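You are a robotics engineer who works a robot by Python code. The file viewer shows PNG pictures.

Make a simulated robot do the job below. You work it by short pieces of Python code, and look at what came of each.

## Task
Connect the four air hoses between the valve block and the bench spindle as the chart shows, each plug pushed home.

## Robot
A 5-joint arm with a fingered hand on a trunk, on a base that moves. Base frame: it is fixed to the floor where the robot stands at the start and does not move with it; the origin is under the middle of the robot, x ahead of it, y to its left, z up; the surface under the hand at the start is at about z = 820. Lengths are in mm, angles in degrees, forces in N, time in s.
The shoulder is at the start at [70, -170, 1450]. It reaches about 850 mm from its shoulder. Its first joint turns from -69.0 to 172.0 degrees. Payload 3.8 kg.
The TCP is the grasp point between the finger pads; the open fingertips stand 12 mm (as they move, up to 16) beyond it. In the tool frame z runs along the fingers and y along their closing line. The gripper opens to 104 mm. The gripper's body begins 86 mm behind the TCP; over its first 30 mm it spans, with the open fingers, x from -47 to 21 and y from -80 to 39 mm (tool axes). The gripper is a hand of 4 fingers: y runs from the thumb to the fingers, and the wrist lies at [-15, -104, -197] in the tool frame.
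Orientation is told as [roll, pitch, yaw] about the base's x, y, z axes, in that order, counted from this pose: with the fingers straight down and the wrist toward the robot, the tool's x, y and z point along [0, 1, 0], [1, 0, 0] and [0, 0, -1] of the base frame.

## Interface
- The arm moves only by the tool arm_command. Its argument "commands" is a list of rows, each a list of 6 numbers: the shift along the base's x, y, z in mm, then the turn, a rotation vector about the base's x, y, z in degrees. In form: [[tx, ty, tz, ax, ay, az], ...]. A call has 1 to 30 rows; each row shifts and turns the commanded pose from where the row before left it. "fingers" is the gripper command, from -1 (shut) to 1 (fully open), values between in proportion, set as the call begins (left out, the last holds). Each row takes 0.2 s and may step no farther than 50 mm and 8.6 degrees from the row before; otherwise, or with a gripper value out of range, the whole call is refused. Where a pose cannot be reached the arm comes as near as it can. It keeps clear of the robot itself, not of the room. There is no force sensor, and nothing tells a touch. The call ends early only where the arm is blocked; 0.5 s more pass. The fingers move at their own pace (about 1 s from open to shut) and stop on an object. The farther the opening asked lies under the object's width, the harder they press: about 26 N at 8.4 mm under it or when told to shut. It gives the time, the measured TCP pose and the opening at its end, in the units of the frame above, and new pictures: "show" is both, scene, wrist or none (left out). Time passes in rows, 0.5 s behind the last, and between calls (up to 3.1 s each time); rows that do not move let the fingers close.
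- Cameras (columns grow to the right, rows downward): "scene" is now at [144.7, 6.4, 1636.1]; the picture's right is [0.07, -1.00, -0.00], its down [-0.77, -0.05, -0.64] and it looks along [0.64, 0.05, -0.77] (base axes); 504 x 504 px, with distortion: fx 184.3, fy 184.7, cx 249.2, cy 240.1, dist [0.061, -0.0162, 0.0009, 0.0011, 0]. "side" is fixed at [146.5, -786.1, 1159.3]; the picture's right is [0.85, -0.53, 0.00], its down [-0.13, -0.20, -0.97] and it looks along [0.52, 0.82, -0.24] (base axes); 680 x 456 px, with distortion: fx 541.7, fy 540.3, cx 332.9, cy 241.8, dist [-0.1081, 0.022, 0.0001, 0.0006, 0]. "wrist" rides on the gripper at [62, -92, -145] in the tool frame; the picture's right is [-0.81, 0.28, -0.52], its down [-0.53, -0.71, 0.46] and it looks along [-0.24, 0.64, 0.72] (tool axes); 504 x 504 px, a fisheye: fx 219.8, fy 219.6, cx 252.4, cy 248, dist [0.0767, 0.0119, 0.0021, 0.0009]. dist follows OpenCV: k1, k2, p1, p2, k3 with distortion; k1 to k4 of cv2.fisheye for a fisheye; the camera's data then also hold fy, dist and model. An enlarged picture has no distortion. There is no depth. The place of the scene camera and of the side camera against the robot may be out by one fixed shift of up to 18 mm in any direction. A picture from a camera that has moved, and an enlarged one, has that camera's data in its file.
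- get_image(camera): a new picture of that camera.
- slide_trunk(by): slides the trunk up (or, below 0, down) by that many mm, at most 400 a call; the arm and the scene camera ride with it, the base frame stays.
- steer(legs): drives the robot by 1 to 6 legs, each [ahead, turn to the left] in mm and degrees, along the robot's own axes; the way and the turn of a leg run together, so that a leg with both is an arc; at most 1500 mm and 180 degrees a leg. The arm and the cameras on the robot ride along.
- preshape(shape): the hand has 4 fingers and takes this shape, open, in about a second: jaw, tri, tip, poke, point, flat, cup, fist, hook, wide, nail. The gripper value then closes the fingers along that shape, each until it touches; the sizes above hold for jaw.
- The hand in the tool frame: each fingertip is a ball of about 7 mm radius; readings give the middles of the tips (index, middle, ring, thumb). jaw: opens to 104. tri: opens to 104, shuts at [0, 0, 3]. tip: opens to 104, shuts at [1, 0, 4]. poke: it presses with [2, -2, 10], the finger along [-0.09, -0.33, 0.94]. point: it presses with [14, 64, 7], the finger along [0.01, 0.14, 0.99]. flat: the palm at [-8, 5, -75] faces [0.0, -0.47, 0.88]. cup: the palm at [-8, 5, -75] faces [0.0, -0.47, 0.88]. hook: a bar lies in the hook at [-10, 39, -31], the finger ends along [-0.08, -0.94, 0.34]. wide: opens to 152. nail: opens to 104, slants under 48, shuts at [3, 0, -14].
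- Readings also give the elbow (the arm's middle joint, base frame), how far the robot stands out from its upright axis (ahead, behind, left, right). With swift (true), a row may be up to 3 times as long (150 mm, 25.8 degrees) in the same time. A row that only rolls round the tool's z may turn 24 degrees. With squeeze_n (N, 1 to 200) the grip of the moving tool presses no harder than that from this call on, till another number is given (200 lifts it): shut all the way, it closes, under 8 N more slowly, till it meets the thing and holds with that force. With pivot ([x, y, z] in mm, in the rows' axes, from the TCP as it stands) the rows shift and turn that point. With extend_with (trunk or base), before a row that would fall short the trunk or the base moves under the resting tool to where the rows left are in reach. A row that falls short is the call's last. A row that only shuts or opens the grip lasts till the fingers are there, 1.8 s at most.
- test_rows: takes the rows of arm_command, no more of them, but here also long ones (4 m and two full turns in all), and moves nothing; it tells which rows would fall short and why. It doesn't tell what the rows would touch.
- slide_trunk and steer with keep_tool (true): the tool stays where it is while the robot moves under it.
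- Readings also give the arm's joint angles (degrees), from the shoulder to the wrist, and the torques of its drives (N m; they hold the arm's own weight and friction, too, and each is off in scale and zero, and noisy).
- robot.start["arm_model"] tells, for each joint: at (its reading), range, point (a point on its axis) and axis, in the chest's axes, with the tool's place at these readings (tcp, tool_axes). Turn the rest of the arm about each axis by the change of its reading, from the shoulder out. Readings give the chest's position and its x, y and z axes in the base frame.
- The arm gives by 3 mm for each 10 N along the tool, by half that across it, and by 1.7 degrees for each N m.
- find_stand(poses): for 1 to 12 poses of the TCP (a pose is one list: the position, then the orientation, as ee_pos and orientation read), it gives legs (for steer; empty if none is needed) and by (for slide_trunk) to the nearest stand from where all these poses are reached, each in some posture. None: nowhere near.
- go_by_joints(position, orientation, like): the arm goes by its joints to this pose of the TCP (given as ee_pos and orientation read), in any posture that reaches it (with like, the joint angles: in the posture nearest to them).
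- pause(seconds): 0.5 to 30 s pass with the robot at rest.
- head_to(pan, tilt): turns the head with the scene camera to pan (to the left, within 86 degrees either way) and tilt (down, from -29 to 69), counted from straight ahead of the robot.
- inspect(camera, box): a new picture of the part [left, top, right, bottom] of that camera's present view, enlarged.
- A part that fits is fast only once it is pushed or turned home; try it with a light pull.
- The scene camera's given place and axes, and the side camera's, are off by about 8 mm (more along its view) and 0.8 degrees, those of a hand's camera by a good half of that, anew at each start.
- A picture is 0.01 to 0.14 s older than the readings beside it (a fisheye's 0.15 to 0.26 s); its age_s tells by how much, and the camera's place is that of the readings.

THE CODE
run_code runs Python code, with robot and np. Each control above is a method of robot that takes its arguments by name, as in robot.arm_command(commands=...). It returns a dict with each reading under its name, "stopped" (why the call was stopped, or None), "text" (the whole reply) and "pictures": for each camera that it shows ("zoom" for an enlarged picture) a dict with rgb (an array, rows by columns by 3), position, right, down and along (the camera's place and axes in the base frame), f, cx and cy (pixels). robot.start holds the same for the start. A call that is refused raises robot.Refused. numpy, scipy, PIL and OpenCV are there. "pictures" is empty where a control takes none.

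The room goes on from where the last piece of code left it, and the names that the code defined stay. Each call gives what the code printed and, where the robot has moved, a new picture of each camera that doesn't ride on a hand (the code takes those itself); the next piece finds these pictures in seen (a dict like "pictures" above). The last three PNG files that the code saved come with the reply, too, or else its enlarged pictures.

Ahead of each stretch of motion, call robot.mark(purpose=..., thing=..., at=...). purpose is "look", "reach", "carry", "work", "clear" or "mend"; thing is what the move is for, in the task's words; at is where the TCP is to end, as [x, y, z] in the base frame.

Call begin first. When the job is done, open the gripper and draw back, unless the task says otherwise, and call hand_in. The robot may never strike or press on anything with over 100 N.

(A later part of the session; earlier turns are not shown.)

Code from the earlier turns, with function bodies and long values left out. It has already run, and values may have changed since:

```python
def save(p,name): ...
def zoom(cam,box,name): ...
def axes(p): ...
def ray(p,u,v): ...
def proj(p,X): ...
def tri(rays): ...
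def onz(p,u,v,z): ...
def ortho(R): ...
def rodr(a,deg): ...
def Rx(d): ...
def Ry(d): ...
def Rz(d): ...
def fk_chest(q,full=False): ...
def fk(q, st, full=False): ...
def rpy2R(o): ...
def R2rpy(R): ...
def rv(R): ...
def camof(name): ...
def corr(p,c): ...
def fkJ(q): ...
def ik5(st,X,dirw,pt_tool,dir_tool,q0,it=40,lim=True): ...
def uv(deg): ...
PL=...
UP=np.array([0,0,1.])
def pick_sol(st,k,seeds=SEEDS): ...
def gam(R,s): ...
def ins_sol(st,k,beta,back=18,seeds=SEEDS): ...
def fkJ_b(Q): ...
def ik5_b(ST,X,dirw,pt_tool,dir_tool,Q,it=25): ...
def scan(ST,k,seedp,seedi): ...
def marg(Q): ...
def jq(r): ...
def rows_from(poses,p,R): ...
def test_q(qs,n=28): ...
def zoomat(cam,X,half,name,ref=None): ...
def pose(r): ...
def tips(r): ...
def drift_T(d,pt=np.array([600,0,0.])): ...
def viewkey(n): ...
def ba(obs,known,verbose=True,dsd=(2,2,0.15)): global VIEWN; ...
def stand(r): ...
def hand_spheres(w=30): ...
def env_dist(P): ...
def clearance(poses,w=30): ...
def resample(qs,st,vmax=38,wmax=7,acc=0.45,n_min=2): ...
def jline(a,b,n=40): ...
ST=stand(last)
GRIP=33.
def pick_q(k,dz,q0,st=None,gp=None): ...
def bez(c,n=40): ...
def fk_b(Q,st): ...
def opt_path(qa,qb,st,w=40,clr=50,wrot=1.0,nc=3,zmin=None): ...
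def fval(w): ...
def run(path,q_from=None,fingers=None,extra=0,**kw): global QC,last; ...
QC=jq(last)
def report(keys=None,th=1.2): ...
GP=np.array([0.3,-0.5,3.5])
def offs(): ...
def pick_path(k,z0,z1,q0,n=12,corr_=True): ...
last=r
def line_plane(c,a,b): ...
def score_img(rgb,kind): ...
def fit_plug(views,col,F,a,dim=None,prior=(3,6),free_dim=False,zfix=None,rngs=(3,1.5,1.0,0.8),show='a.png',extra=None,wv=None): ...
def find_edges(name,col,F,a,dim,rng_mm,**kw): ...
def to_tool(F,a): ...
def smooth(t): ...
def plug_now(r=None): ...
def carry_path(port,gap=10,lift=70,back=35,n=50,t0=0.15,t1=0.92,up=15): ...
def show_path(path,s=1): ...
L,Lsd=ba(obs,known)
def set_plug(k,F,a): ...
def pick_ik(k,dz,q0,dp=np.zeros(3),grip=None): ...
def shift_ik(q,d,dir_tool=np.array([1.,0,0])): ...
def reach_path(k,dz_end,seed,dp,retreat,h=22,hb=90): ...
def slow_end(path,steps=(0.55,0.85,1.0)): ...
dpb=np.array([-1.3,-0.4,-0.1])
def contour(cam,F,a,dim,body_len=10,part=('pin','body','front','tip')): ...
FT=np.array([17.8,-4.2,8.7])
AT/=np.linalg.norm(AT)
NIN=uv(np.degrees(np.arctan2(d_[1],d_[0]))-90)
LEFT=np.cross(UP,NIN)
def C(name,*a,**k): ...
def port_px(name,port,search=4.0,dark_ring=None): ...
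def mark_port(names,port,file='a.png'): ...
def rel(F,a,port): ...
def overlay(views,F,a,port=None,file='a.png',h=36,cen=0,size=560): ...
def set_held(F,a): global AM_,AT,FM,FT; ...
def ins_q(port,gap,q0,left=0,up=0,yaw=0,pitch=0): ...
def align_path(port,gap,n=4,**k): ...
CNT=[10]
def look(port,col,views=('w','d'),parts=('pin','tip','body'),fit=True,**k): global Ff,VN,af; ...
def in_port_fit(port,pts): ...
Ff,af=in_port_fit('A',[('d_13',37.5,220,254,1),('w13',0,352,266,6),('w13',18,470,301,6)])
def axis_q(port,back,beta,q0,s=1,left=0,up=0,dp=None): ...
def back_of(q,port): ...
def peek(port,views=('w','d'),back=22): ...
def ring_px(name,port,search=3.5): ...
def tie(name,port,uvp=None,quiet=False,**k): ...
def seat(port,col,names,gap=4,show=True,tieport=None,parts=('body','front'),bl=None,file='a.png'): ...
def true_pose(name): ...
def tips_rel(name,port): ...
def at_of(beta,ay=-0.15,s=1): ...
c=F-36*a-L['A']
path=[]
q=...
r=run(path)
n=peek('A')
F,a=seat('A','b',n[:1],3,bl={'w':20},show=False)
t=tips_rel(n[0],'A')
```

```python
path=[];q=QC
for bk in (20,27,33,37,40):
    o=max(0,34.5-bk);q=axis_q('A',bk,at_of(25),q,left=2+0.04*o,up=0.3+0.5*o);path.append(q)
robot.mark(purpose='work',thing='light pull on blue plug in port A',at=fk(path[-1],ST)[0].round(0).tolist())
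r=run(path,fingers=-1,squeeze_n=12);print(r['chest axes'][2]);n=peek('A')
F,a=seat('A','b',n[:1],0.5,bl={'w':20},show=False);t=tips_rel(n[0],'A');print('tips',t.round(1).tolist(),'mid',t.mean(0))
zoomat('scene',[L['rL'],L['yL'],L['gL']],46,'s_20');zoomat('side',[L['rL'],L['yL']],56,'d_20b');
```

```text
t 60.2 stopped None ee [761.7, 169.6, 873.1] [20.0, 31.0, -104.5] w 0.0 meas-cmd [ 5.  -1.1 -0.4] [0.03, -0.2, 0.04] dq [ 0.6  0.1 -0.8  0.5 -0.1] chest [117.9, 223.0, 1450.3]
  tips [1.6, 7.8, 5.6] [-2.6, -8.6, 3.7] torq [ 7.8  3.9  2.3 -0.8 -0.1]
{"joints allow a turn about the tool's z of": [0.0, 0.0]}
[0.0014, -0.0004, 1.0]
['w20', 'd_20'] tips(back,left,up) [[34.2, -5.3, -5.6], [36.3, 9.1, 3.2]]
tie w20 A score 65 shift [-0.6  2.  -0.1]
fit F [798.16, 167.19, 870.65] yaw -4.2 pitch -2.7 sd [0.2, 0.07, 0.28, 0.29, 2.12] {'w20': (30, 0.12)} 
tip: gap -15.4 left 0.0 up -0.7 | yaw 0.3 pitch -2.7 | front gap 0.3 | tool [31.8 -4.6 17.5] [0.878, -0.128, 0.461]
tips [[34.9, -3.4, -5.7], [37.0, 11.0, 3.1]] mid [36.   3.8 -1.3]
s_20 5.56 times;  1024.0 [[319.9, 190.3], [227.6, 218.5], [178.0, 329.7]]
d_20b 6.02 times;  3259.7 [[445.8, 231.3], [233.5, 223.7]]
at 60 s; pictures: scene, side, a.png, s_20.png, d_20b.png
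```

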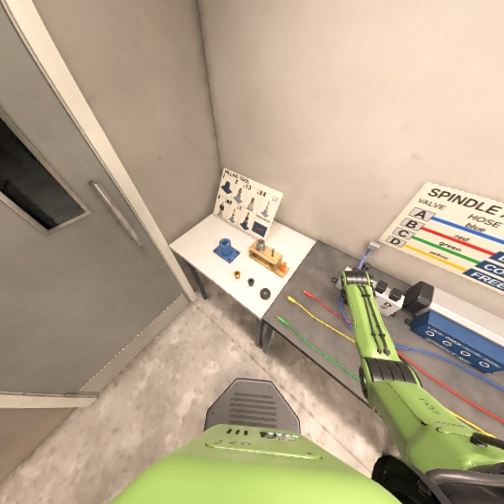

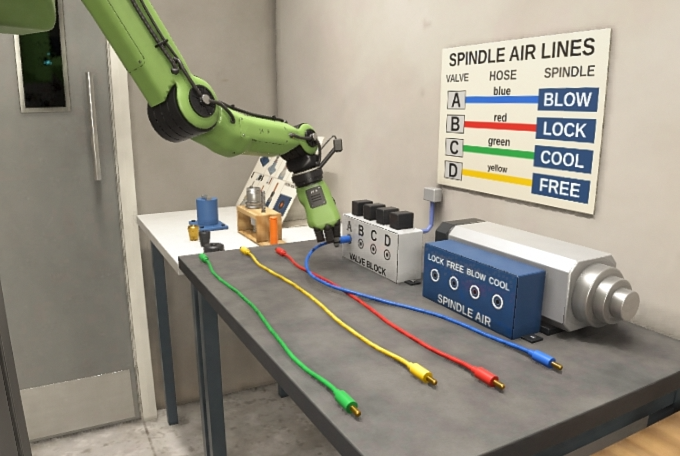

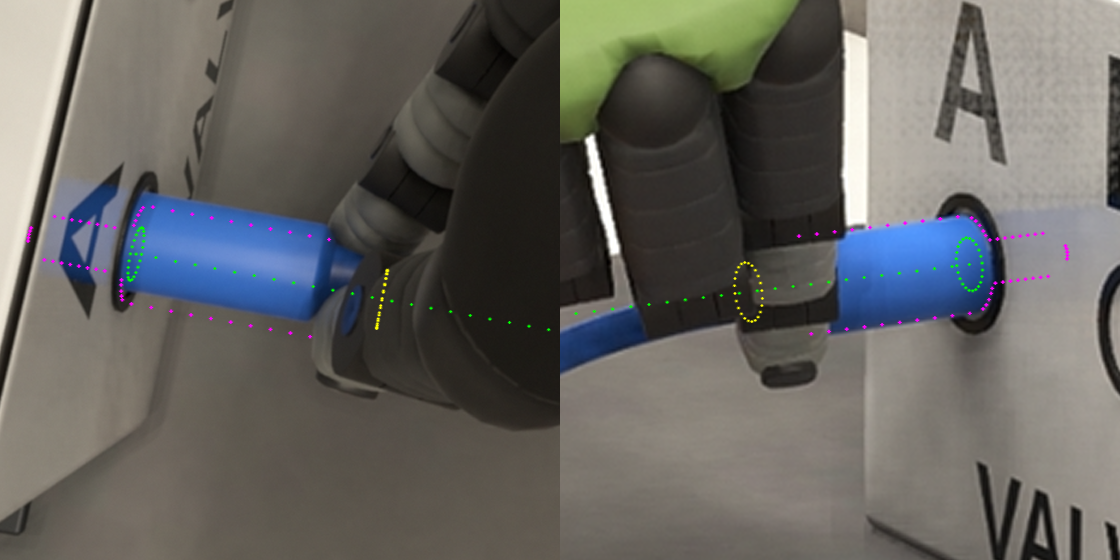

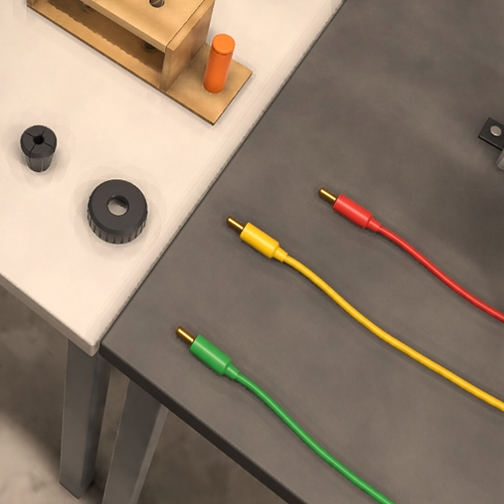

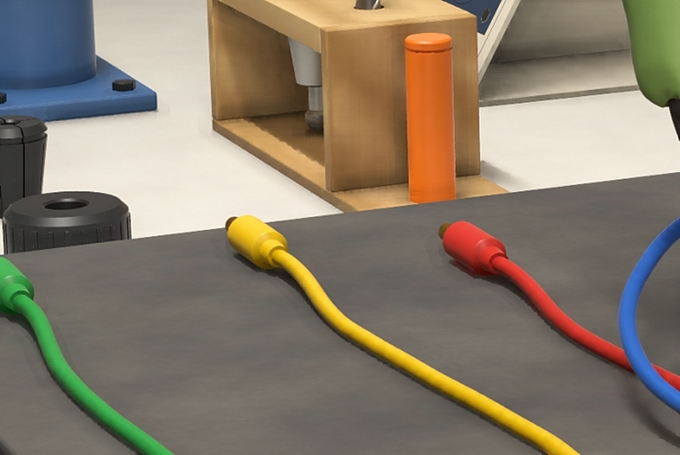

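```python
def locate(k,views,F=None,a=None,show='a.png'):
    tip,yaw=PL[k];a=uv(yaw) if a is None else a;F=np.array(tip)-15.65*a if F is None else F
    F,a,d=fit_plug(views,k[0],F,a,prior=(4,8),zfix=828.4,show=show);return F,a
Fr,ar=locate('rL',{'s_20':dict(body_len=26),'d_20b':dict(body_len=26,part=('body','front'))})
set_plug('rL',Fr,ar);print(PL['rL'])
def leave_vec(dist=35):
    p,R=fk(QC,ST);return -R[:,2]*dist
path=slow_end(resample(reach_path('rL',-1.8,[7,7,66,-32,43],dpb,leave_vec(55),hb=100),ST,vmax=28,wmax=7.5),(0.7,1.0))
path=np.r_[[QC+(axis_q('A',36,at_of(25),QC,left=2,up=0.3)-QC)*1.0],path]
for q in path: p,R=fk(q,ST);print(p+R@GP+dpb,R2rpy(R))
print(clearance([fk(q,ST) for q in path],28));print(robot.test_rows(commands=rows_from([fk(q,ST) for q in path],*fk(QC,ST)))['text'].split('\n')[0])
```

```text
fit F [693.96, 302.62, 828.42] yaw 85.2 pitch -0.0 sd [0.09, 0.15, 0.05, 0.38, 0.11] {'s_20': (44, 0.08), 'd_20b': (23, 0.2)} 
(array([695.3, 318.2, 828. ]), 85.18800335410805)
[761.3 171.6 871. ] [  19.8   30.9 -104.7]
[754.2 170.2 877.5] [  19.7   30.3 -103.9]
[748.4 175.4 886.4] [ 19.9  29.4 -98.5]
[743.2 185.  891.6] [ 20.4  28.6 -91.2]
[738.6 195.  894.7] [ 20.9  27.7 -83.9]
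[734.1 205.  896.8] [ 21.5  26.7 -76.5]
[729.6 214.6 898.2] [ 22.2  25.5 -69.2]
[725.2 223.9 899. ] [ 22.8  24.1 -62. ]
[720.9 232.7 899.3] [ 23.3  22.3 -54.9]
[716.7 241.1 899.1] [ 23.6  20.2 -47.9]
[712.7 249.  898.4] [ 23.8  17.9 -41.1]
[708.9 256.4 896.9] [ 23.6  15.3 -34.5]
[705.5 263.3 894.7] [ 23.2  12.5 -28.1]
[702.4 269.8 891.2] [ 22.5   9.4 -21.8]
[699.6 275.8 885.9] [ 21.4   6.2 -15.7]
[696.9 281.5 876.5] [19.9  2.9 -9.7]
[693.2 285.4 854.9] [18.8  0.1 -4.9]
[692.5 285.3 834.5] [19.1 -0.  -4.8]
[692.5 285.3 828.7] [19.2 -0.  -4.8]
[692.5 285.3 826.2] [19.2  0.  -4.8]
{'valve': (25.4, 0, 0), 'sol': (32.6, 0, 0), 'table': (-1.3, 19, 0)}
every row is in reach
at 60 s; pictures: scene, side, a.png
```

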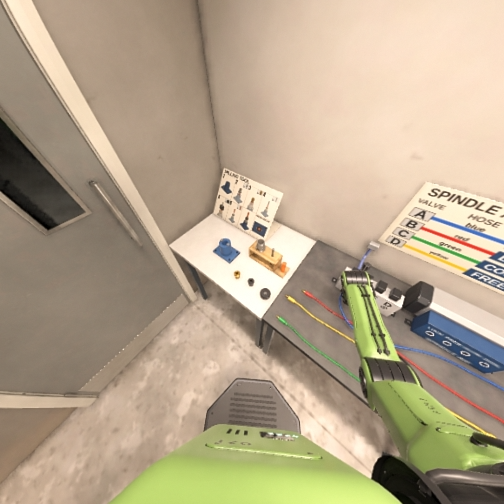

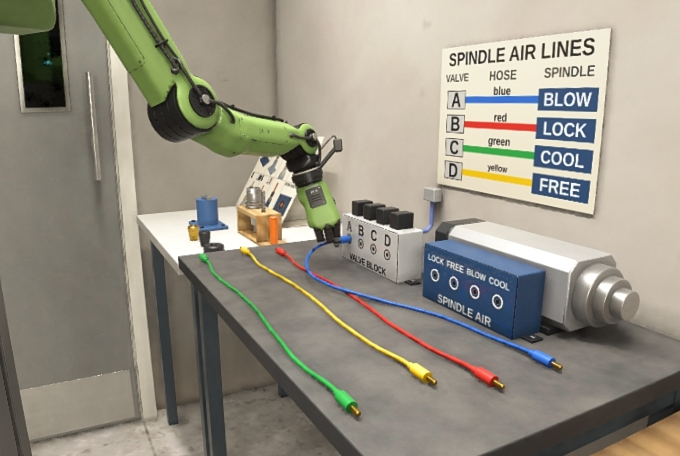

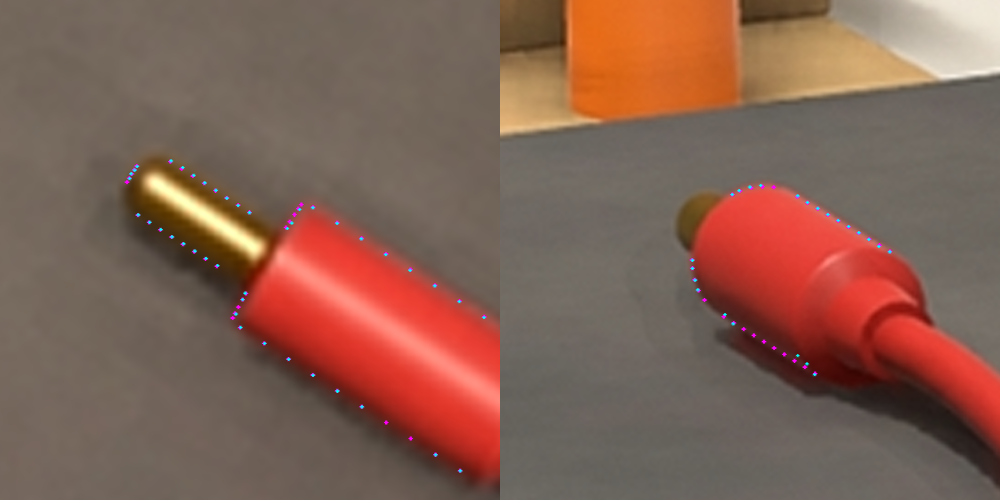

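```python
DONE=['A']
_env=env_dist
def env_dist(P):
    out=_env(P);P=np.atleast_2d(P)
    for k in DONE:
        t=np.clip(-(P-L[k])@NIN,0,100);c=L[k]-t[:,None]*NIN-UP*(np.maximum(0,t-45)**2/300)[:,None]
        out['plug'+k]=np.linalg.norm(P-c,axis=1)-np.where(t<33,7.5,np.where(t<40,4.5,3))
    return out
def reach_path(k,dz_end,seed,dp,q_start,d1,d2,h=22,hb=100):
    q1=pick_ik(k,h,seed,dp);qb=pick_ik(k,hb,q1,dp);qa=shift_ik(q_start,d1);qa2=shift_ik(qa,d2)
    d=jline(q_start,qa,6)[:-1]+list(bez([qa,qa2,qb,q1],50));q=q1
    for z in np.linspace(h,dz_end,10)[1:]: q=pick_ik(k,z,q,dp);d.append(q)
    return d
def plan_next(k,port,seed,dp,s=1,beta=25,hb=100,ay=-0.15,lf=2,dz=-1.8):
    q0=axis_q(port,37,at_of(beta,ay,s),QC,left=lf,up=0.3);p,R=fk(q0,ST);v=-R[:,2]+0.6*UP;v/=np.linalg.norm(v)
    path=np.r_[[q0],slow_end(resample(reach_path(k,dz,seed,dp,q0,22*v,45*(v+0.7*UP)/1.6,hb=hb),ST,vmax=28,wmax=7.5),(0.7,1.0))]
    ps=[fk(q,ST) for q in path];print(len(path),'end',ps[-1][0]+ps[-1][1]@GP+dp,R2rpy(ps[-1][1]),path[-1],clearance(ps[1:],27))
    print(robot.test_rows(commands=rows_from(ps,*fk(QC,ST))[:30])['text'].split('\n')[0]);return path
path=plan_next('rL','A',[7,7,66,-32,43],dpb)
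robot.mark(purpose='reach',thing='red hose, valve-end plug',at=fk(path[-1],ST)[0].round(0).tolist())
r=run(path,fingers=fval(27));print(tips(last)[[0,3]])
zoomat('side',[Fr],56,'d_21');zoom('wrist',[185,245,275,335],'w21');
```

```text
20 end [692.5 285.3 826.2] [19.2  0.  -4.8] [  6.5   8.6  66.5 -32.8  43.2] {'valve': (28.6, 0, 0), 'sol': (32.8, 0, 0), 'table': (-1.3, 18, 0), 'plugA': (8.5, 0, 1)}
every row is in reach
t 64.7 stopped None ee [693.6, 282.7, 831.6] [19.2, -0.1, -4.6] w 29.3 meas-cmd [-0.6 -1.6  2.1] [-0.06, -0.1, 0.21] dq [-0.1  0.   0.7 -0.5 -0.2] chest [113.9, 222.8, 1450.0]
  tips [-0.3, 21.0, 3.9] [-0.1, -20.8, 2.8] torq [6.6 2.5 1.7 0.4 0.1]
{"joints allow a turn about the tool's z of": [0.0, 0.0]}
[[714.6 282.  827.9]
 [672.9 285.2 828.9]]
d_21 6.03 times;  3267.6 [[338.5, 227.4]]
w21 5.24 times; it has an f, cx and cy of its own 1152.1 378.8 15.9 (504, 504, 3)
at 65 s; pictures: scene, side, d_21.png, w21.png
```

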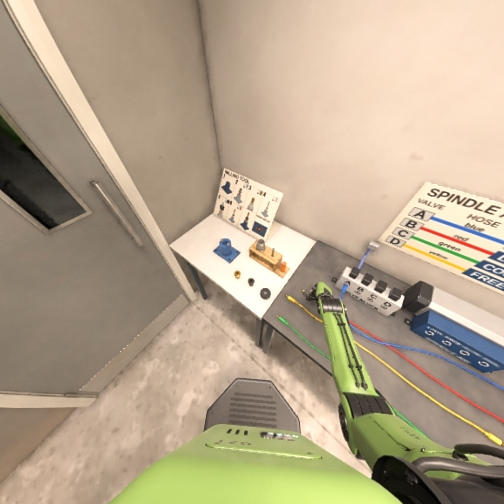

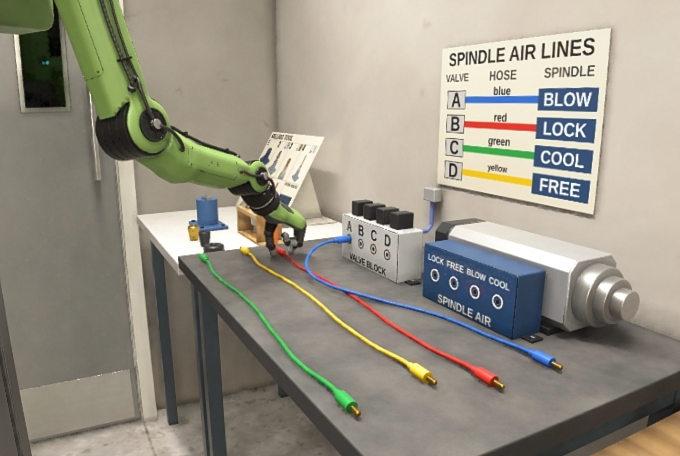

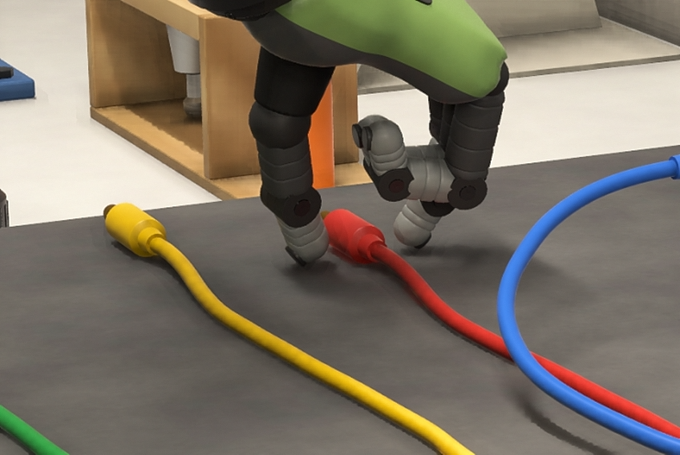

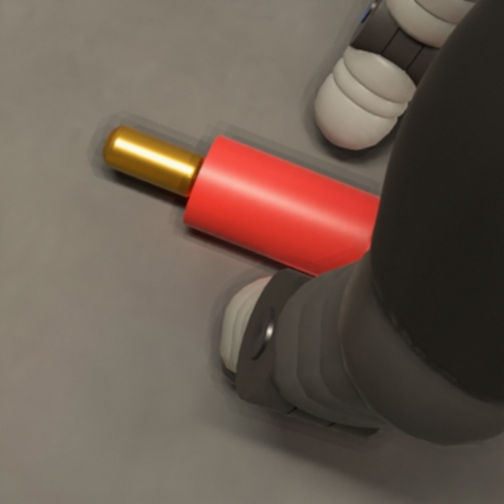

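```python
def grab(k,dp,top=(1,5,11,19,27)):
    q=QC;path=[QC]*5
    for z in top: q=pick_ik(k,z,q,dp);path.append(q)
    return run(path,fingers=-1,squeeze_n=8)
def held_check(k,views=('w','d')):
    global Ff,af,VN
    CNT[0]+=1;i=CNT[0];s=1 if k[1]=='L' else -1;p,R=pose(last);mid=tips(last)[[0,3]].mean(0);a=uv(PL[k][1]);F=mid+(GRIP-15.65)*a;VN={}
    import io,contextlib,os
    with contextlib.redirect_stdout(io.StringIO()):
        if 'w' in views: zoomat('wrist',[F],46,f'w{i}');VN[f'w{i}']=dict(body_len=10)
        if 'd' in views: zoomat('side',[F],56,f'd_{i}');VN[f'd_{i}']=dict(body_len=27,part=('body',) if s>0 else ('pin','tip','body'))
        if 's' in views: zoomat('scene',[F],42,f's_{i}');VN[f's_{i}']=dict(body_len=12)
    for n in VN: os.remove(n+'.png')
    Ff,af,d=fit_plug(VN,k[0],F,a,prior=(3,5),show=None);overlay(list(VN),Ff,af,None,cen=-8);print('tool',to_tool(Ff,af)[0],to_tool(Ff,af)[1].round(3).tolist())
robot.mark(purpose='carry',thing='red hose plug to valve port B',at=[750,117,873])
r=grab('rL',dpb);held_check('rL')
```

```text
t 67.4 stopped None ee [693.5, 281.9, 857.4] [18.7, 0.1, -4.9] w 6.5 meas-cmd [-0.7 -2.4 -0.9] [-0.01, 0.1, -0.09] dq [ 0.   0.2  0.  -0.3  0.2] chest [116.1, 222.7, 1450.9]
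  tips [0.8, 9.4, 4.8] [-0.8, -16.9, 1.8] torq [9.3 4.  4.2 1.  0.1]
{"joints allow a turn about the tool's z of": [0.0, 0.0]}
fit F [690.12, 300.9, 854.62] yaw 88.9 pitch 2.0 sd [0.09, 0.04, 0.16, 0.26, 0.39] {'w21': (51, 0.2), 'd_21': (16, 0.21)} 
tool [16.8 -5.   8.6] [0.956, -0.066, 0.286]
at 67 s; pictures: scene, side, a.png
```

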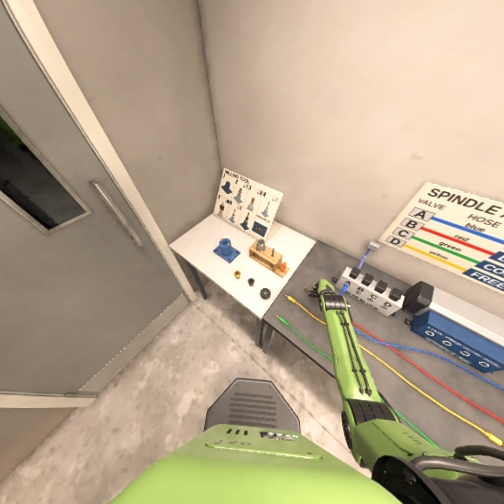

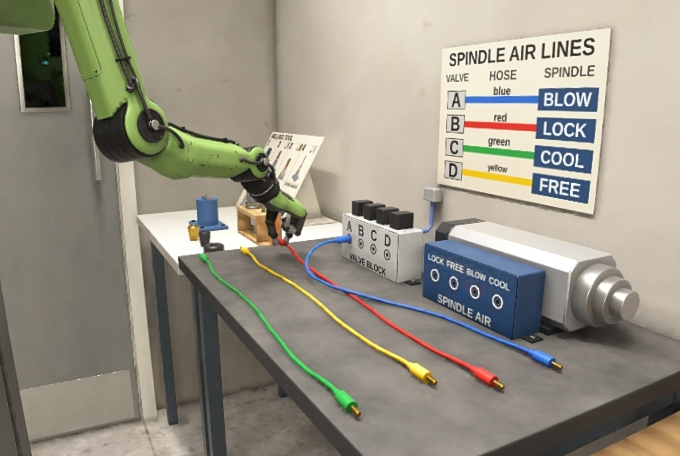

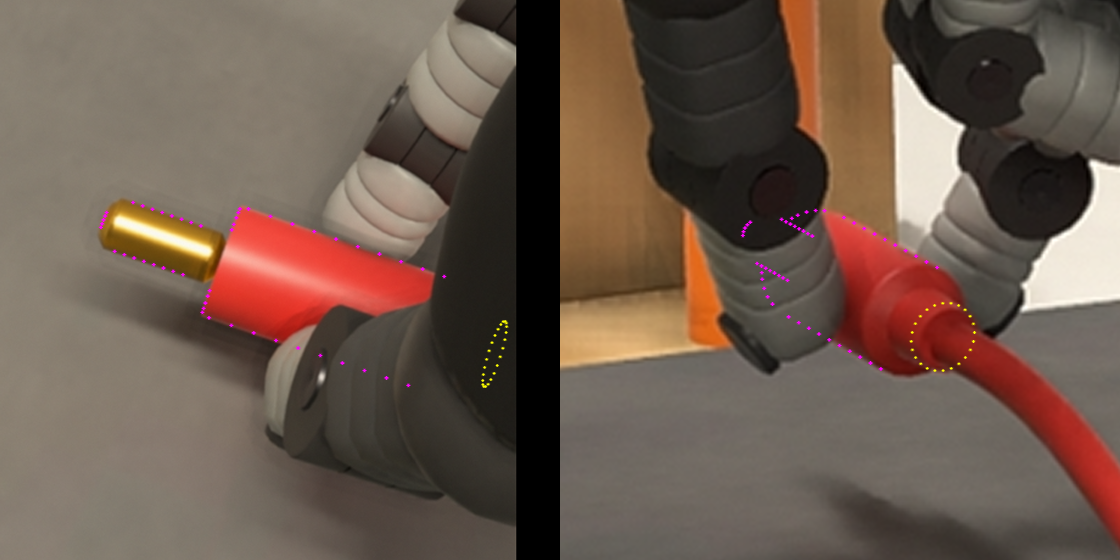

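```python
def carry_path(port,c1,c2,gap=9,n=50,t0=0.0,t1=0.85):
    p,R=fk(QC,ST);G=FM-18*AM_;G0=p+R@G;a0=R@AM_
    G3=L[port]-(15.65+gap+18)*NIN
    Ps=bez([G0,*[G0+c for c in c1],*[G3+c for c in c2],G3],n);y0=np.degrees(np.arctan2(a0[1],a0[0]));y1=np.degrees(np.arctan2(NIN[1],NIN[0]));out=[QC];q=QC
    for i in range(1,n+1):
        s=smooth((i/n-t0)/(t1-t0));s=0.5*s+0.5*np.clip((i/n-t0)/(t1-t0),0,1);a=uv(y0+(y1-y0)*s)+UP*a0[2]*(1-s);a/=np.linalg.norm(a)
        q,e=ik5(ST,Ps[i],a,G,AM_,q);assert e<0.05,(i,e,q);out.append(q)
    return out
def show_path(path):
    ps=[fk(q,ST) for q in path]
    for q,(p,R) in list(zip(path,ps))[::2]+[(path[-1],ps[-1])]:
        a=R@AM_;print(q,p+R@(FM-18*AM_),'yaw %.0f roll %.0f'%(np.degrees(np.arctan2(a[1],a[0])),np.degrees(np.arcsin(-R[2,1]))))
    print(len(path),clearance(ps,12),'pin',{k:round(float(v.min()),1) for k,v in env_dist([p+R@(FM+16*AM_) for p,R in ps]).items() if v.min()<50})
    print(robot.test_rows(commands=rows_from(ps,*fk(QC,ST))[:30])['text'].split('\n')[0])
set_held(Ff,af);FM=FT.copy()+np.array([0,0,0]);AM_=AT.copy()
path=resample(carry_path('B',[60*UP-35*NIN-30*LEFT],[-150*NIN+45*UP+10*LEFT,-40*NIN+15*UP]),ST,vmax=22,wmax=6.5);show_path(path)
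```

```text
[  4.4   9.3  76.6 -42.1  44.5] [687.9 283.3 858.8] yaw 88 roll 1
[  2.5  10.8  84.7 -55.   53.1] [672.8 266.2 878.5] yaw 80 roll 7
[  0.5  13.   90.8 -65.5  65.4] [659.7 241.4 892.4] yaw 68 roll 13
[ -1.1  15.2  94.1 -72.4  78.3] [653.1 216.8 899.4] yaw 56 roll 16
[ -1.8  17.2  95.2 -77.3  91. ] [652.8 193.5 901.9] yaw 43 roll 19
[ -1.3  18.7  94.1 -81.  103.3] [658.9 172.2 901. ] yaw 30 roll 20
[  0.8  19.8  90.6 -83.9 114.8] [671.9 153.2 897.2] yaw 18 roll 21
[  5.2  20.3  83.4 -85.4 125.3] [694.3 136.6 890. ] yaw 5 roll 21
[ 12.9  20.7  70.2 -82.7 131.3] [731.3 123.9 877.8] yaw -5 roll 22
[ 17.2  20.8  62.2 -78.6 129.9] [752.1 121.1 870.6] yaw -5 roll 22
[ 17.2  20.8  62.2 -78.6 129.9] [752.1 121.1 870.6] yaw -5 roll 22
19 {'valve': (33.6, 18, 0), 'sol': (38.0, 18, 6), 'table': (31.6, 0, 0), 'plugA': (30.2, 18, 0)} pin {'valve': 8.5, 'sol': 31.6, 'table': 40.0, 'plugA': 33.2}
every row is in reach
at 67 s; pictures: scene, side
```

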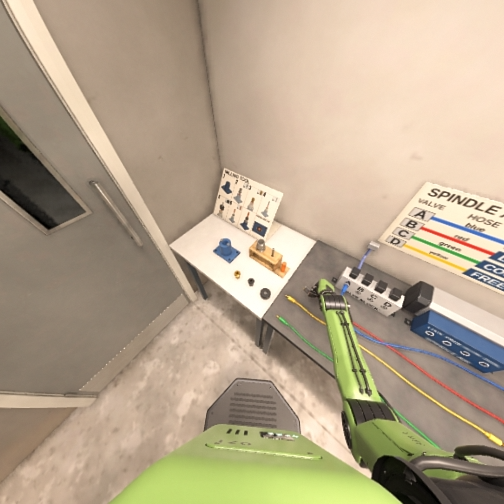

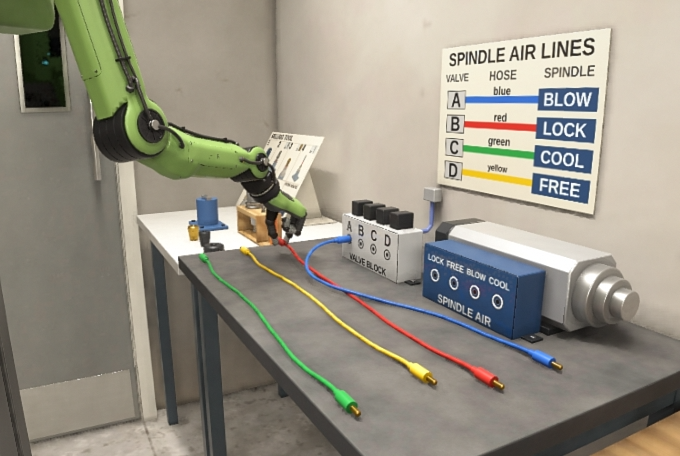

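```python
robot.mark(purpose='carry',thing='red hose plug to valve port B',at=fk(path[-1],ST)[0].round(0).tolist())
r=run(path);look('B','r',rngs=(3.5,2.5,1.5,1,0.8))
```

```text
t 71.7 stopped None ee [751.7, 113.6, 870.8] [15.0, 21.8, -98.9] w 5.3 meas-cmd [ 0.8 -2.8 -1.6] [-0.1, 0.14, -0.2] dq [ 0.2  0.1 -0.6  0.1  0. ] chest [116.1, 222.5, 1450.9]
  tips [0.8, 9.4, 4.8] [0.3, -15.8, 3.4] torq [10.3  8.3  3.5  0.1  0.2]
{"joints allow a turn about the tool's z of": [0.0, 0.0]}
tie w22 B score 105 shift [-0.4  0.6 -0.1]
tie d_22 B score 135 shift [ 0.1 -0.1 -0.2]
fit F [770.77, 117.36, 868.16] yaw -4.9 pitch 2.4 sd [0.05, 0.02, 0.06, 0.14, 0.27] {'w22': (41, 0.09), 'd_22': (25, 0.31)} 
tip: gap 8.1 left -2.3 up -1.8 | yaw -0.3 pitch 2.4 | front gap 23.7 | tool [16.4 -5.2  9.5] [0.966, -0.08, 0.246]
at 72 s; pictures: scene, side, a.png
```

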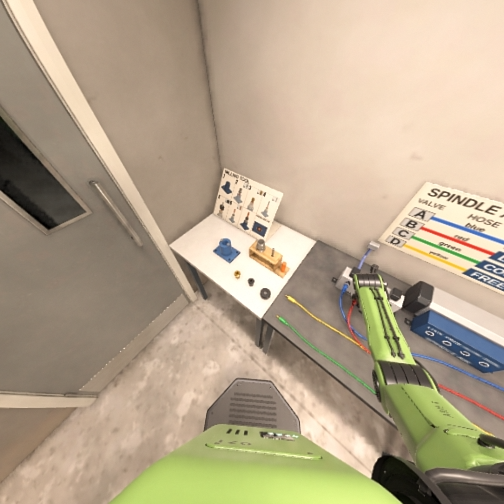

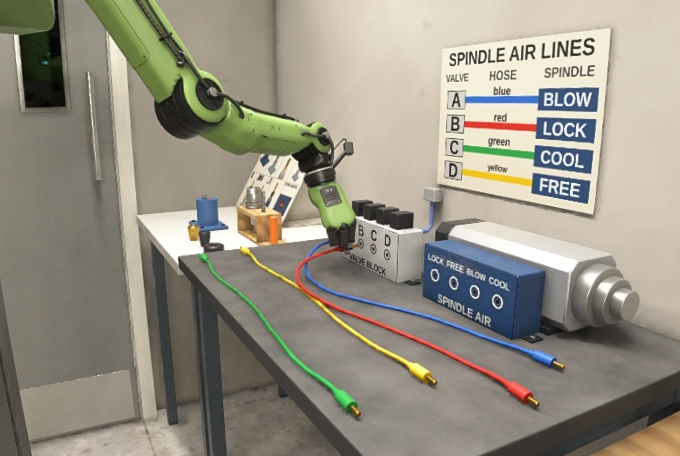

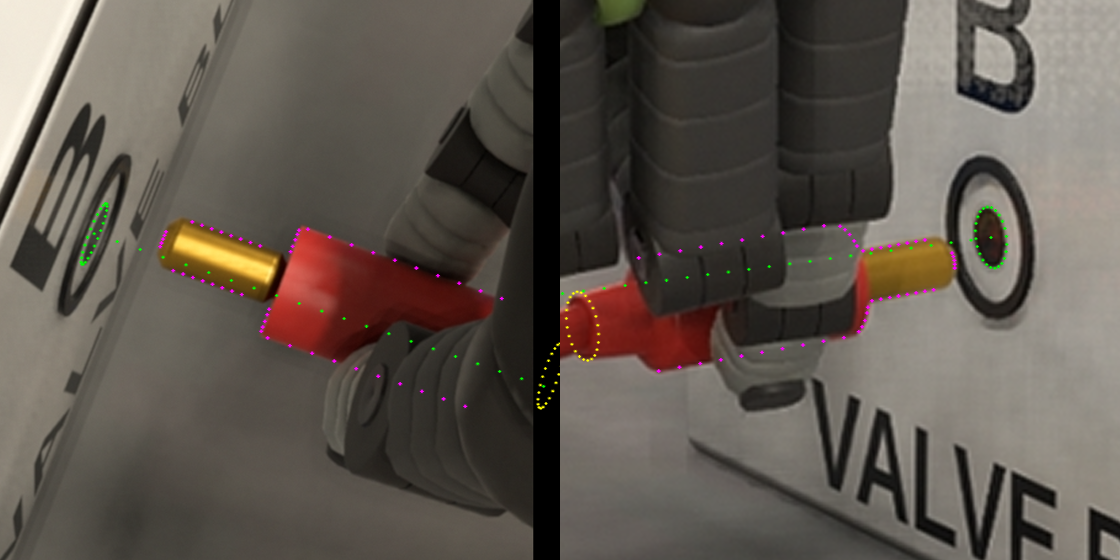

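```python
set_held(Ff,af)
r=run(align_path('B',2.5,n=3));look('B','r')
```

```text
t 72.5 stopped None ee [756.9, 114.7, 874.7] [12.7, 20.9, -99.2] w 5.3 meas-cmd [ 0.  -3.4 -1. ] [-0.11, -0.04, 0.04] dq [ 0.1  0.2 -0.2  0.1 -0.1] chest [116.0, 222.4, 1450.9]
  tips [0.8, 9.4, 4.8] [0.3, -15.8, 3.4] torq [11.3  7.3  3.1  0.1  0.1]
{"joints allow a turn about the tool's z of": [0.0, 0.0]}
tie w23 B score 74 shift [1.2 0.7 0. ]
tie d_23 B score 107 shift [ 0.1 -0.1 -0.1]
fit F [776.59, 118.5, 871.46] yaw -4.9 pitch 0.8 sd [0.05, 0.02, 0.06, 0.15, 0.27] {'w23': (41, 0.25), 'd_23': (24, 0.29)} 
tip: gap 2.4 left -0.7 up 1.1 | yaw -0.3 pitch 0.8 | front gap 18.0 | tool [17.2 -5.3  9.5] [0.97, -0.076, 0.232]
at 73 s; pictures: scene, side, a.png
```

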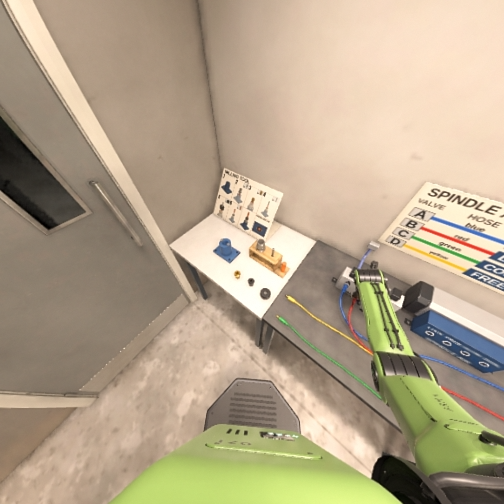

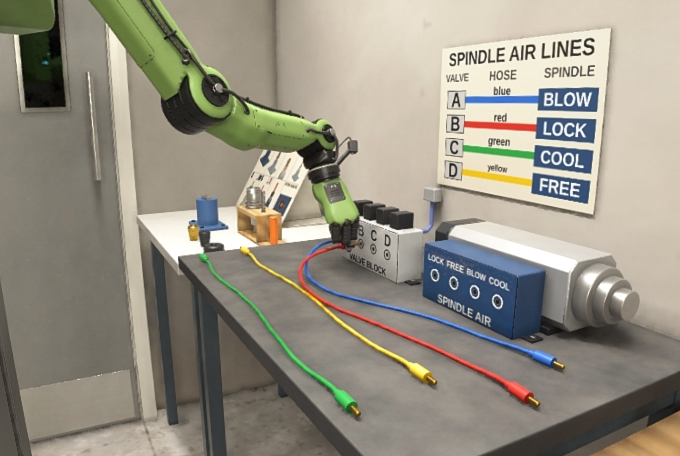

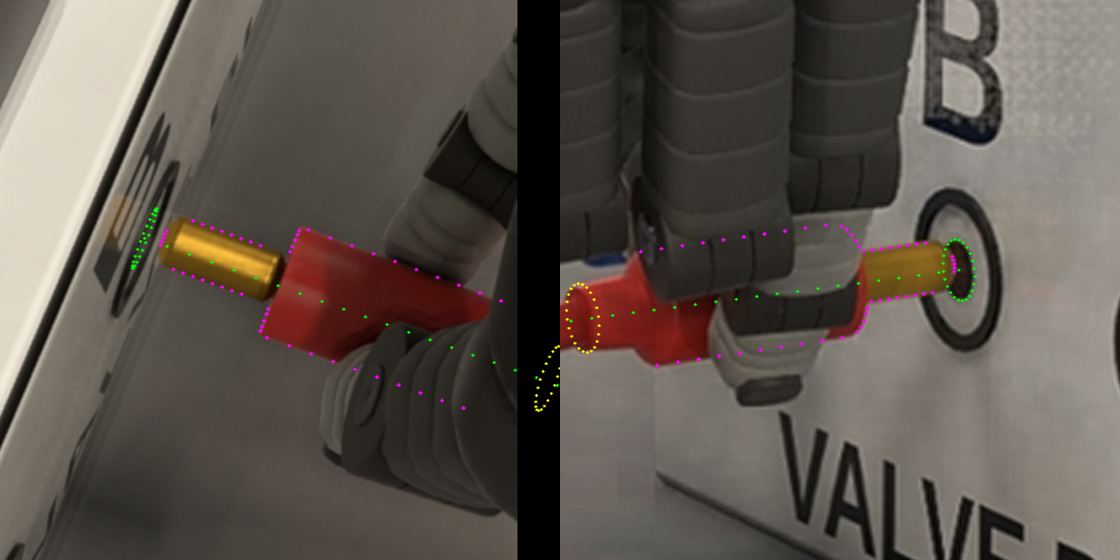

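```python
def start_in(port,end=-14):
    set_held(Ff,af);path=[];q=QC
    for g in (1.3,-0.5,-3,-6,-9,-12,end):
        q=ins_q(port,g,q,up=0.2*max(0,-g-5));path.append(q)
    robot.mark(purpose='work',thing=f'push plug into port {port}',at=fk(path[-1],ST)[0].round(0).tolist())
    return run(path)
r=start_in('B');n=peek('B')
```

```text
t 74.6 stopped None ee [770.8, 114.7, 875.8] [11.7, 20.9, -99.7] w 4.9 meas-cmd [-2.5 -2.6 -1.1] [-0.09, 0.04, -0.4] dq [-0.1  0.1 -0.3  0.1  0.2] chest [116.0, 223.9, 1450.9]
  tips [0.8, 9.4, 4.8] [-1.3, -15.5, 3.0] torq [15.2  8.9  4.7  1.2  0.3]
{"joints allow a turn about the tool's z of": [0.0, 0.0]}
['w24', 'd_24'] tips(back,left,up) [[22.4, -12.2, -2.4], [22.8, 10.7, 7.7]]
at 75 s; pictures: scene, side, a.png
```

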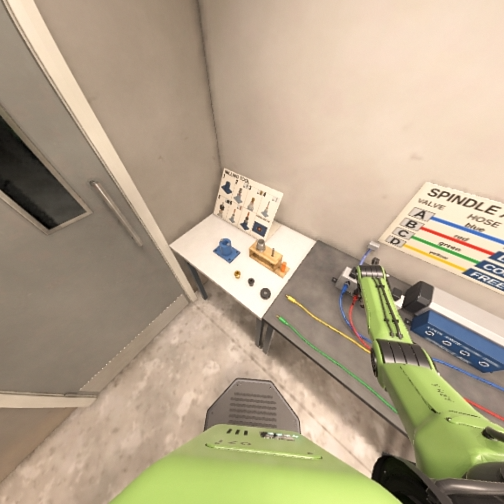

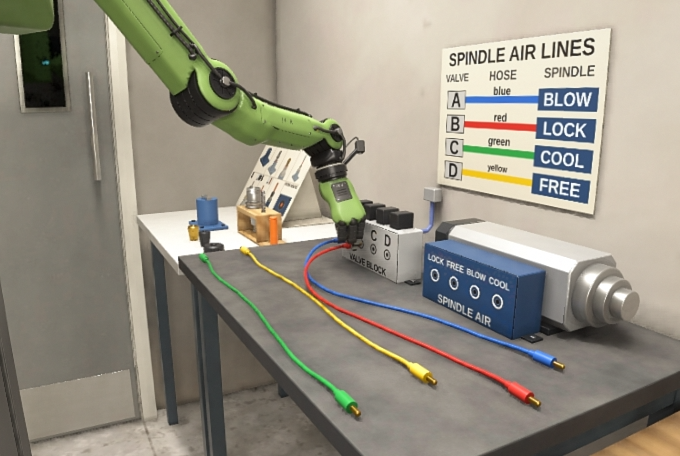

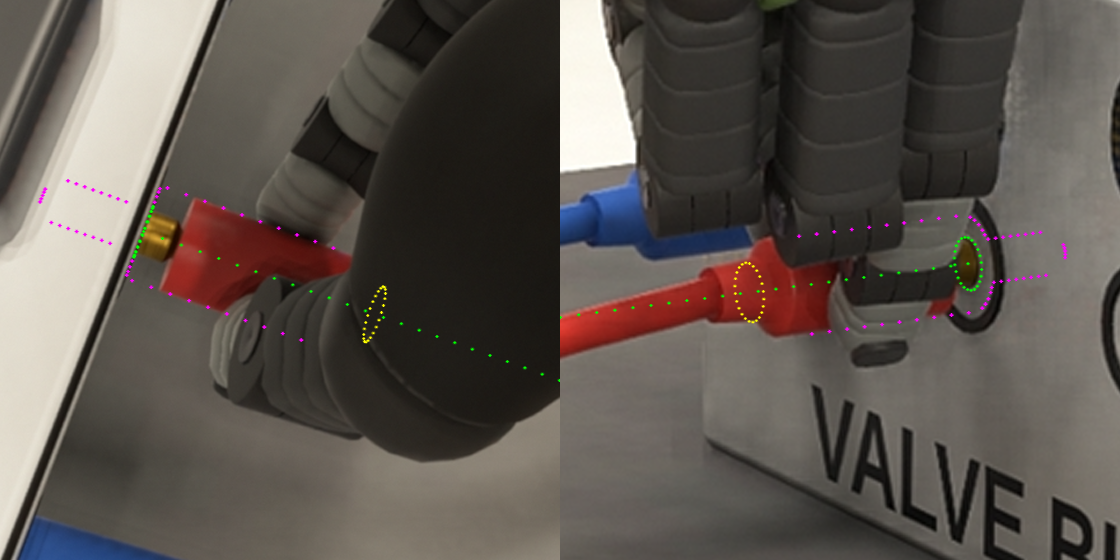

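```python
def to_collar(port,col,s=1,beta=25,ay=-0.15,bk_end=43,lf=2,up=-0.8,views=('w','d')):
    global COLL
    b0=back_of(QC,port);a1=at_of(beta,ay,s);path=[];q=QC
    for bk,t in ((b0[0]+2,0),(b0[0]+6,0.12),(b0[0]+0.5*(bk_end-b0[0]),0.45),(b0[0]+0.8*(bk_end-b0[0]),0.8),(bk_end,1)):
        at=AM_+(a1-AM_)*t;at/=np.linalg.norm(at);q=axis_q(port,bk,at,q,left=b0[1]+(lf-b0[1])*t,up=b0[2]+(up-b0[2])*t);path.append(q)
    print(clearance([fk(q,ST) for q in path],21))
    r=run(path,fingers=fval(21));n=peek(port,views)
    F,a=seat(port,col,n,6,bl={'w':26,'d':12},show=False);t=tips_rel(n[0],port);c=F-36*a-L[port];c=np.array([-c@NIN,c@LEFT,c[2]])
    print('tips',t.round(1).tolist(),'mid',t.mean(0),'collar',c);COLL=dict(mid=t.mean(0),collar=c,cmd=back_of(QC,port),gap=-(F-L[port])@NIN,at=a1)
to_collar('B','r')
```

```text
{'valve': (13.0, 0, 0), 'sol': (14.3, 0, 6), 'table': (34.5, 4, 1), 'plugA': (18.8, 2, 0)}
t 76.1 stopped None ee [749.5, 119.7, 871.5] [20.7, 26.5, -104.3] w 22.4 meas-cmd [-0.4 -1.9 -1.1] [-0.07, -0.03, -0.08] dq [ 0.1  0.1 -0.4  0.3  0.1] chest [116.0, 223.8, 1450.7]
  tips [-0.7, 18.0, 4.5] [0.6, -19.4, 3.8] torq [10.6  7.9  3.1  0.3  0.1]
{"joints allow a turn about the tool's z of": [0.0, 0.0]}
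['w25', 'd_25'] tips(back,left,up) [[46.6, -15.7, -11.1], [40.1, 16.7, 6.6]]
tie w25 B score 94 shift [1.2 2.1 0.1]
tie d_25 B score 99 shift [ 0.  -0.1 -0.1]
fit F [788.66, 118.05, 870.67] yaw -4.3 pitch 0.9 sd [0.05, 0.05, 0.08, 0.19, 0.56] {'w25': (30, 0.05), 'd_25': (27, 0.27)} 
tip: gap -9.7 left -0.0 up 0.3 | yaw 0.3 pitch 0.9 | front gap 6.0 | tool [34.3 -6.9 17.6] [0.899, -0.163, 0.407]
tips [[45.6, -13.5, -11.0], [39.1, 18.9, 6.7]] mid [42.4  2.7 -2.2] collar [42.  -0.3 -0.5]
at 76 s; pictures: scene, side, a.png
```

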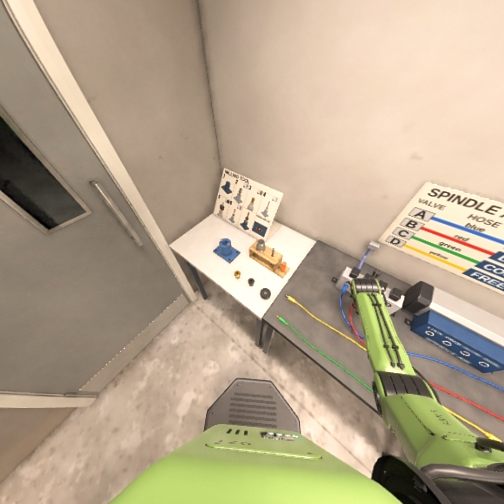

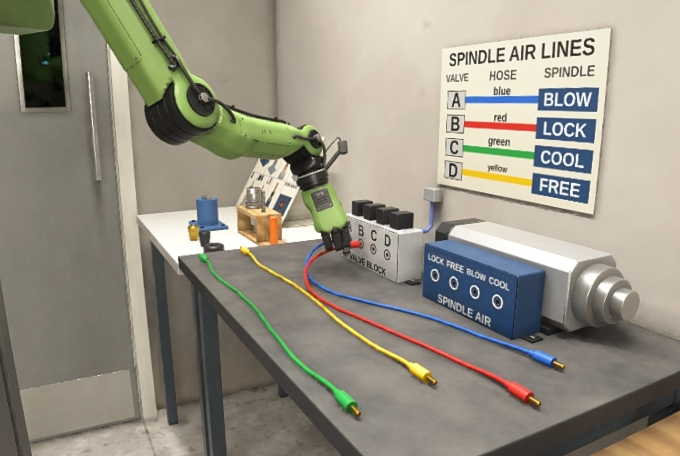

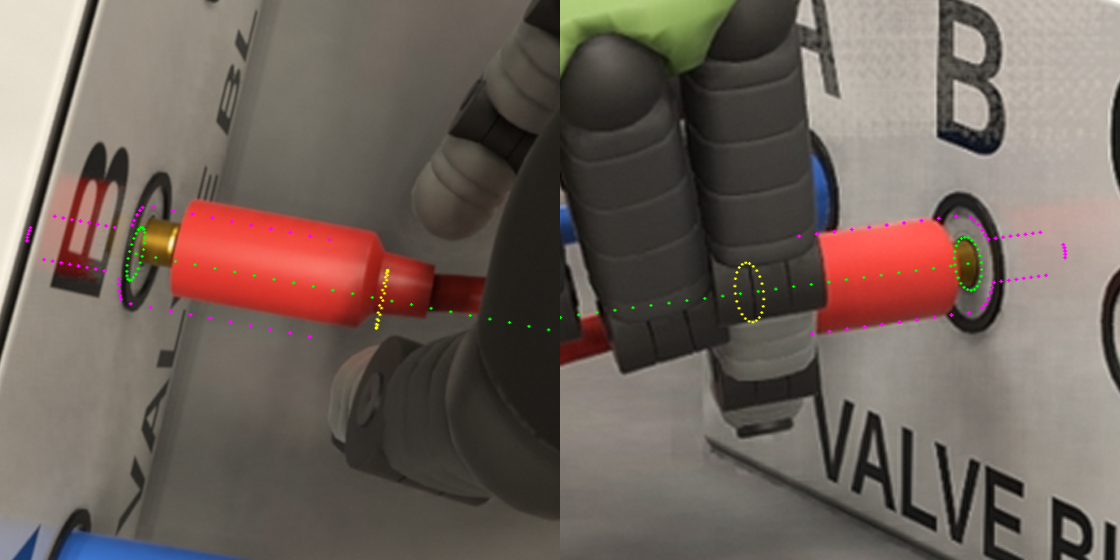

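```python
def push_home(port,col,end=15,ku=0.46,kl=0.04,cap=9.8,views=('w','d')):
    global BASE
    c=COLL;d=c['collar']-c['mid'];lf=c['cmd'][1]+d[1];up=c['cmd'][2]+d[2];db=c['cmd'][0]-c['mid'][0];b0=c['gap']+36.5;BASE=dict(lf=lf,up=up,db=db,ku=ku,kl=kl)
    path=[];q=QC;print('base',BASE)
    for bk in (b0,b0,b0,*np.linspace(b0-1.5,end,10)):
        o=max(0,39.5-bk);q=axis_q(port,bk+db,c['at'],q,left=lf+kl*o,up=up+min(cap,ku*o));path.append(q)
    robot.mark(purpose='work',thing=f'push plug home in port {port}',at=fk(path[-1],ST)[0].round(0).tolist())
    r=run(path,fingers=-1,squeeze_n=24);return after_push(port,col,views)
def after_push(port,col,views=('w','d'),gap=1.5):
    n=peek(port,views);F,a=seat(port,col,n[:1],gap,bl={'w':20},show=False);t=tips_rel(n[0],port);print('tips',t.round(1).tolist(),'mid',t.mean(0));return n
push_home('B','r')
```

```text
base {'lf': np.float64(-0.9779091961035506), 'up': np.float64(0.8424368985509432), 'db': np.float64(0.6471957623647668), 'ku': 0.46, 'kl': 0.04}
t 79.1 stopped None ee [776.4, 113.4, 884.4] [20.7, 25.8, -104.4] w 0.1 meas-cmd [-0.6 -4.1  0.4] [-0.17, 0.1, -0.18] dq [ 0.2  0.2 -0.3 -0.2  0. ] chest [114.7, 223.4, 1450.4]
  tips [1.5, 3.9, 3.9] [-5.7, -2.7, 1.0] torq [12.2  5.   3.4  0.8  0. ]
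{"joints allow a turn about the tool's z of": [0.0, 0.0]}
['w26', 'd_26'] tips(back,left,up) [[15.4, -8.3, 9.3], [22.1, -1.2, 12.3]]
tie w26 B score 55 shift [-0.8  0.1 -0.1]
fit F [793.01, 117.75, 870.55] yaw -6.5 pitch 0.9 sd [3.97, 0.47, 0.33, 0.51, 4.85] {'w26': (9, 0.3)} 
tip: gap -14.0 left -0.6 up 0.2 | yaw -1.9 pitch 0.9 | front gap 1.6 | tool [ 8.3 -1.5 20.4] [0.91, -0.13, 0.393]
tips [[16.3, -8.3, 9.2], [22.9, -1.2, 12.2]] mid [19.6 -4.7 10.7]
at 79 s; pictures: scene, side, a.png
```

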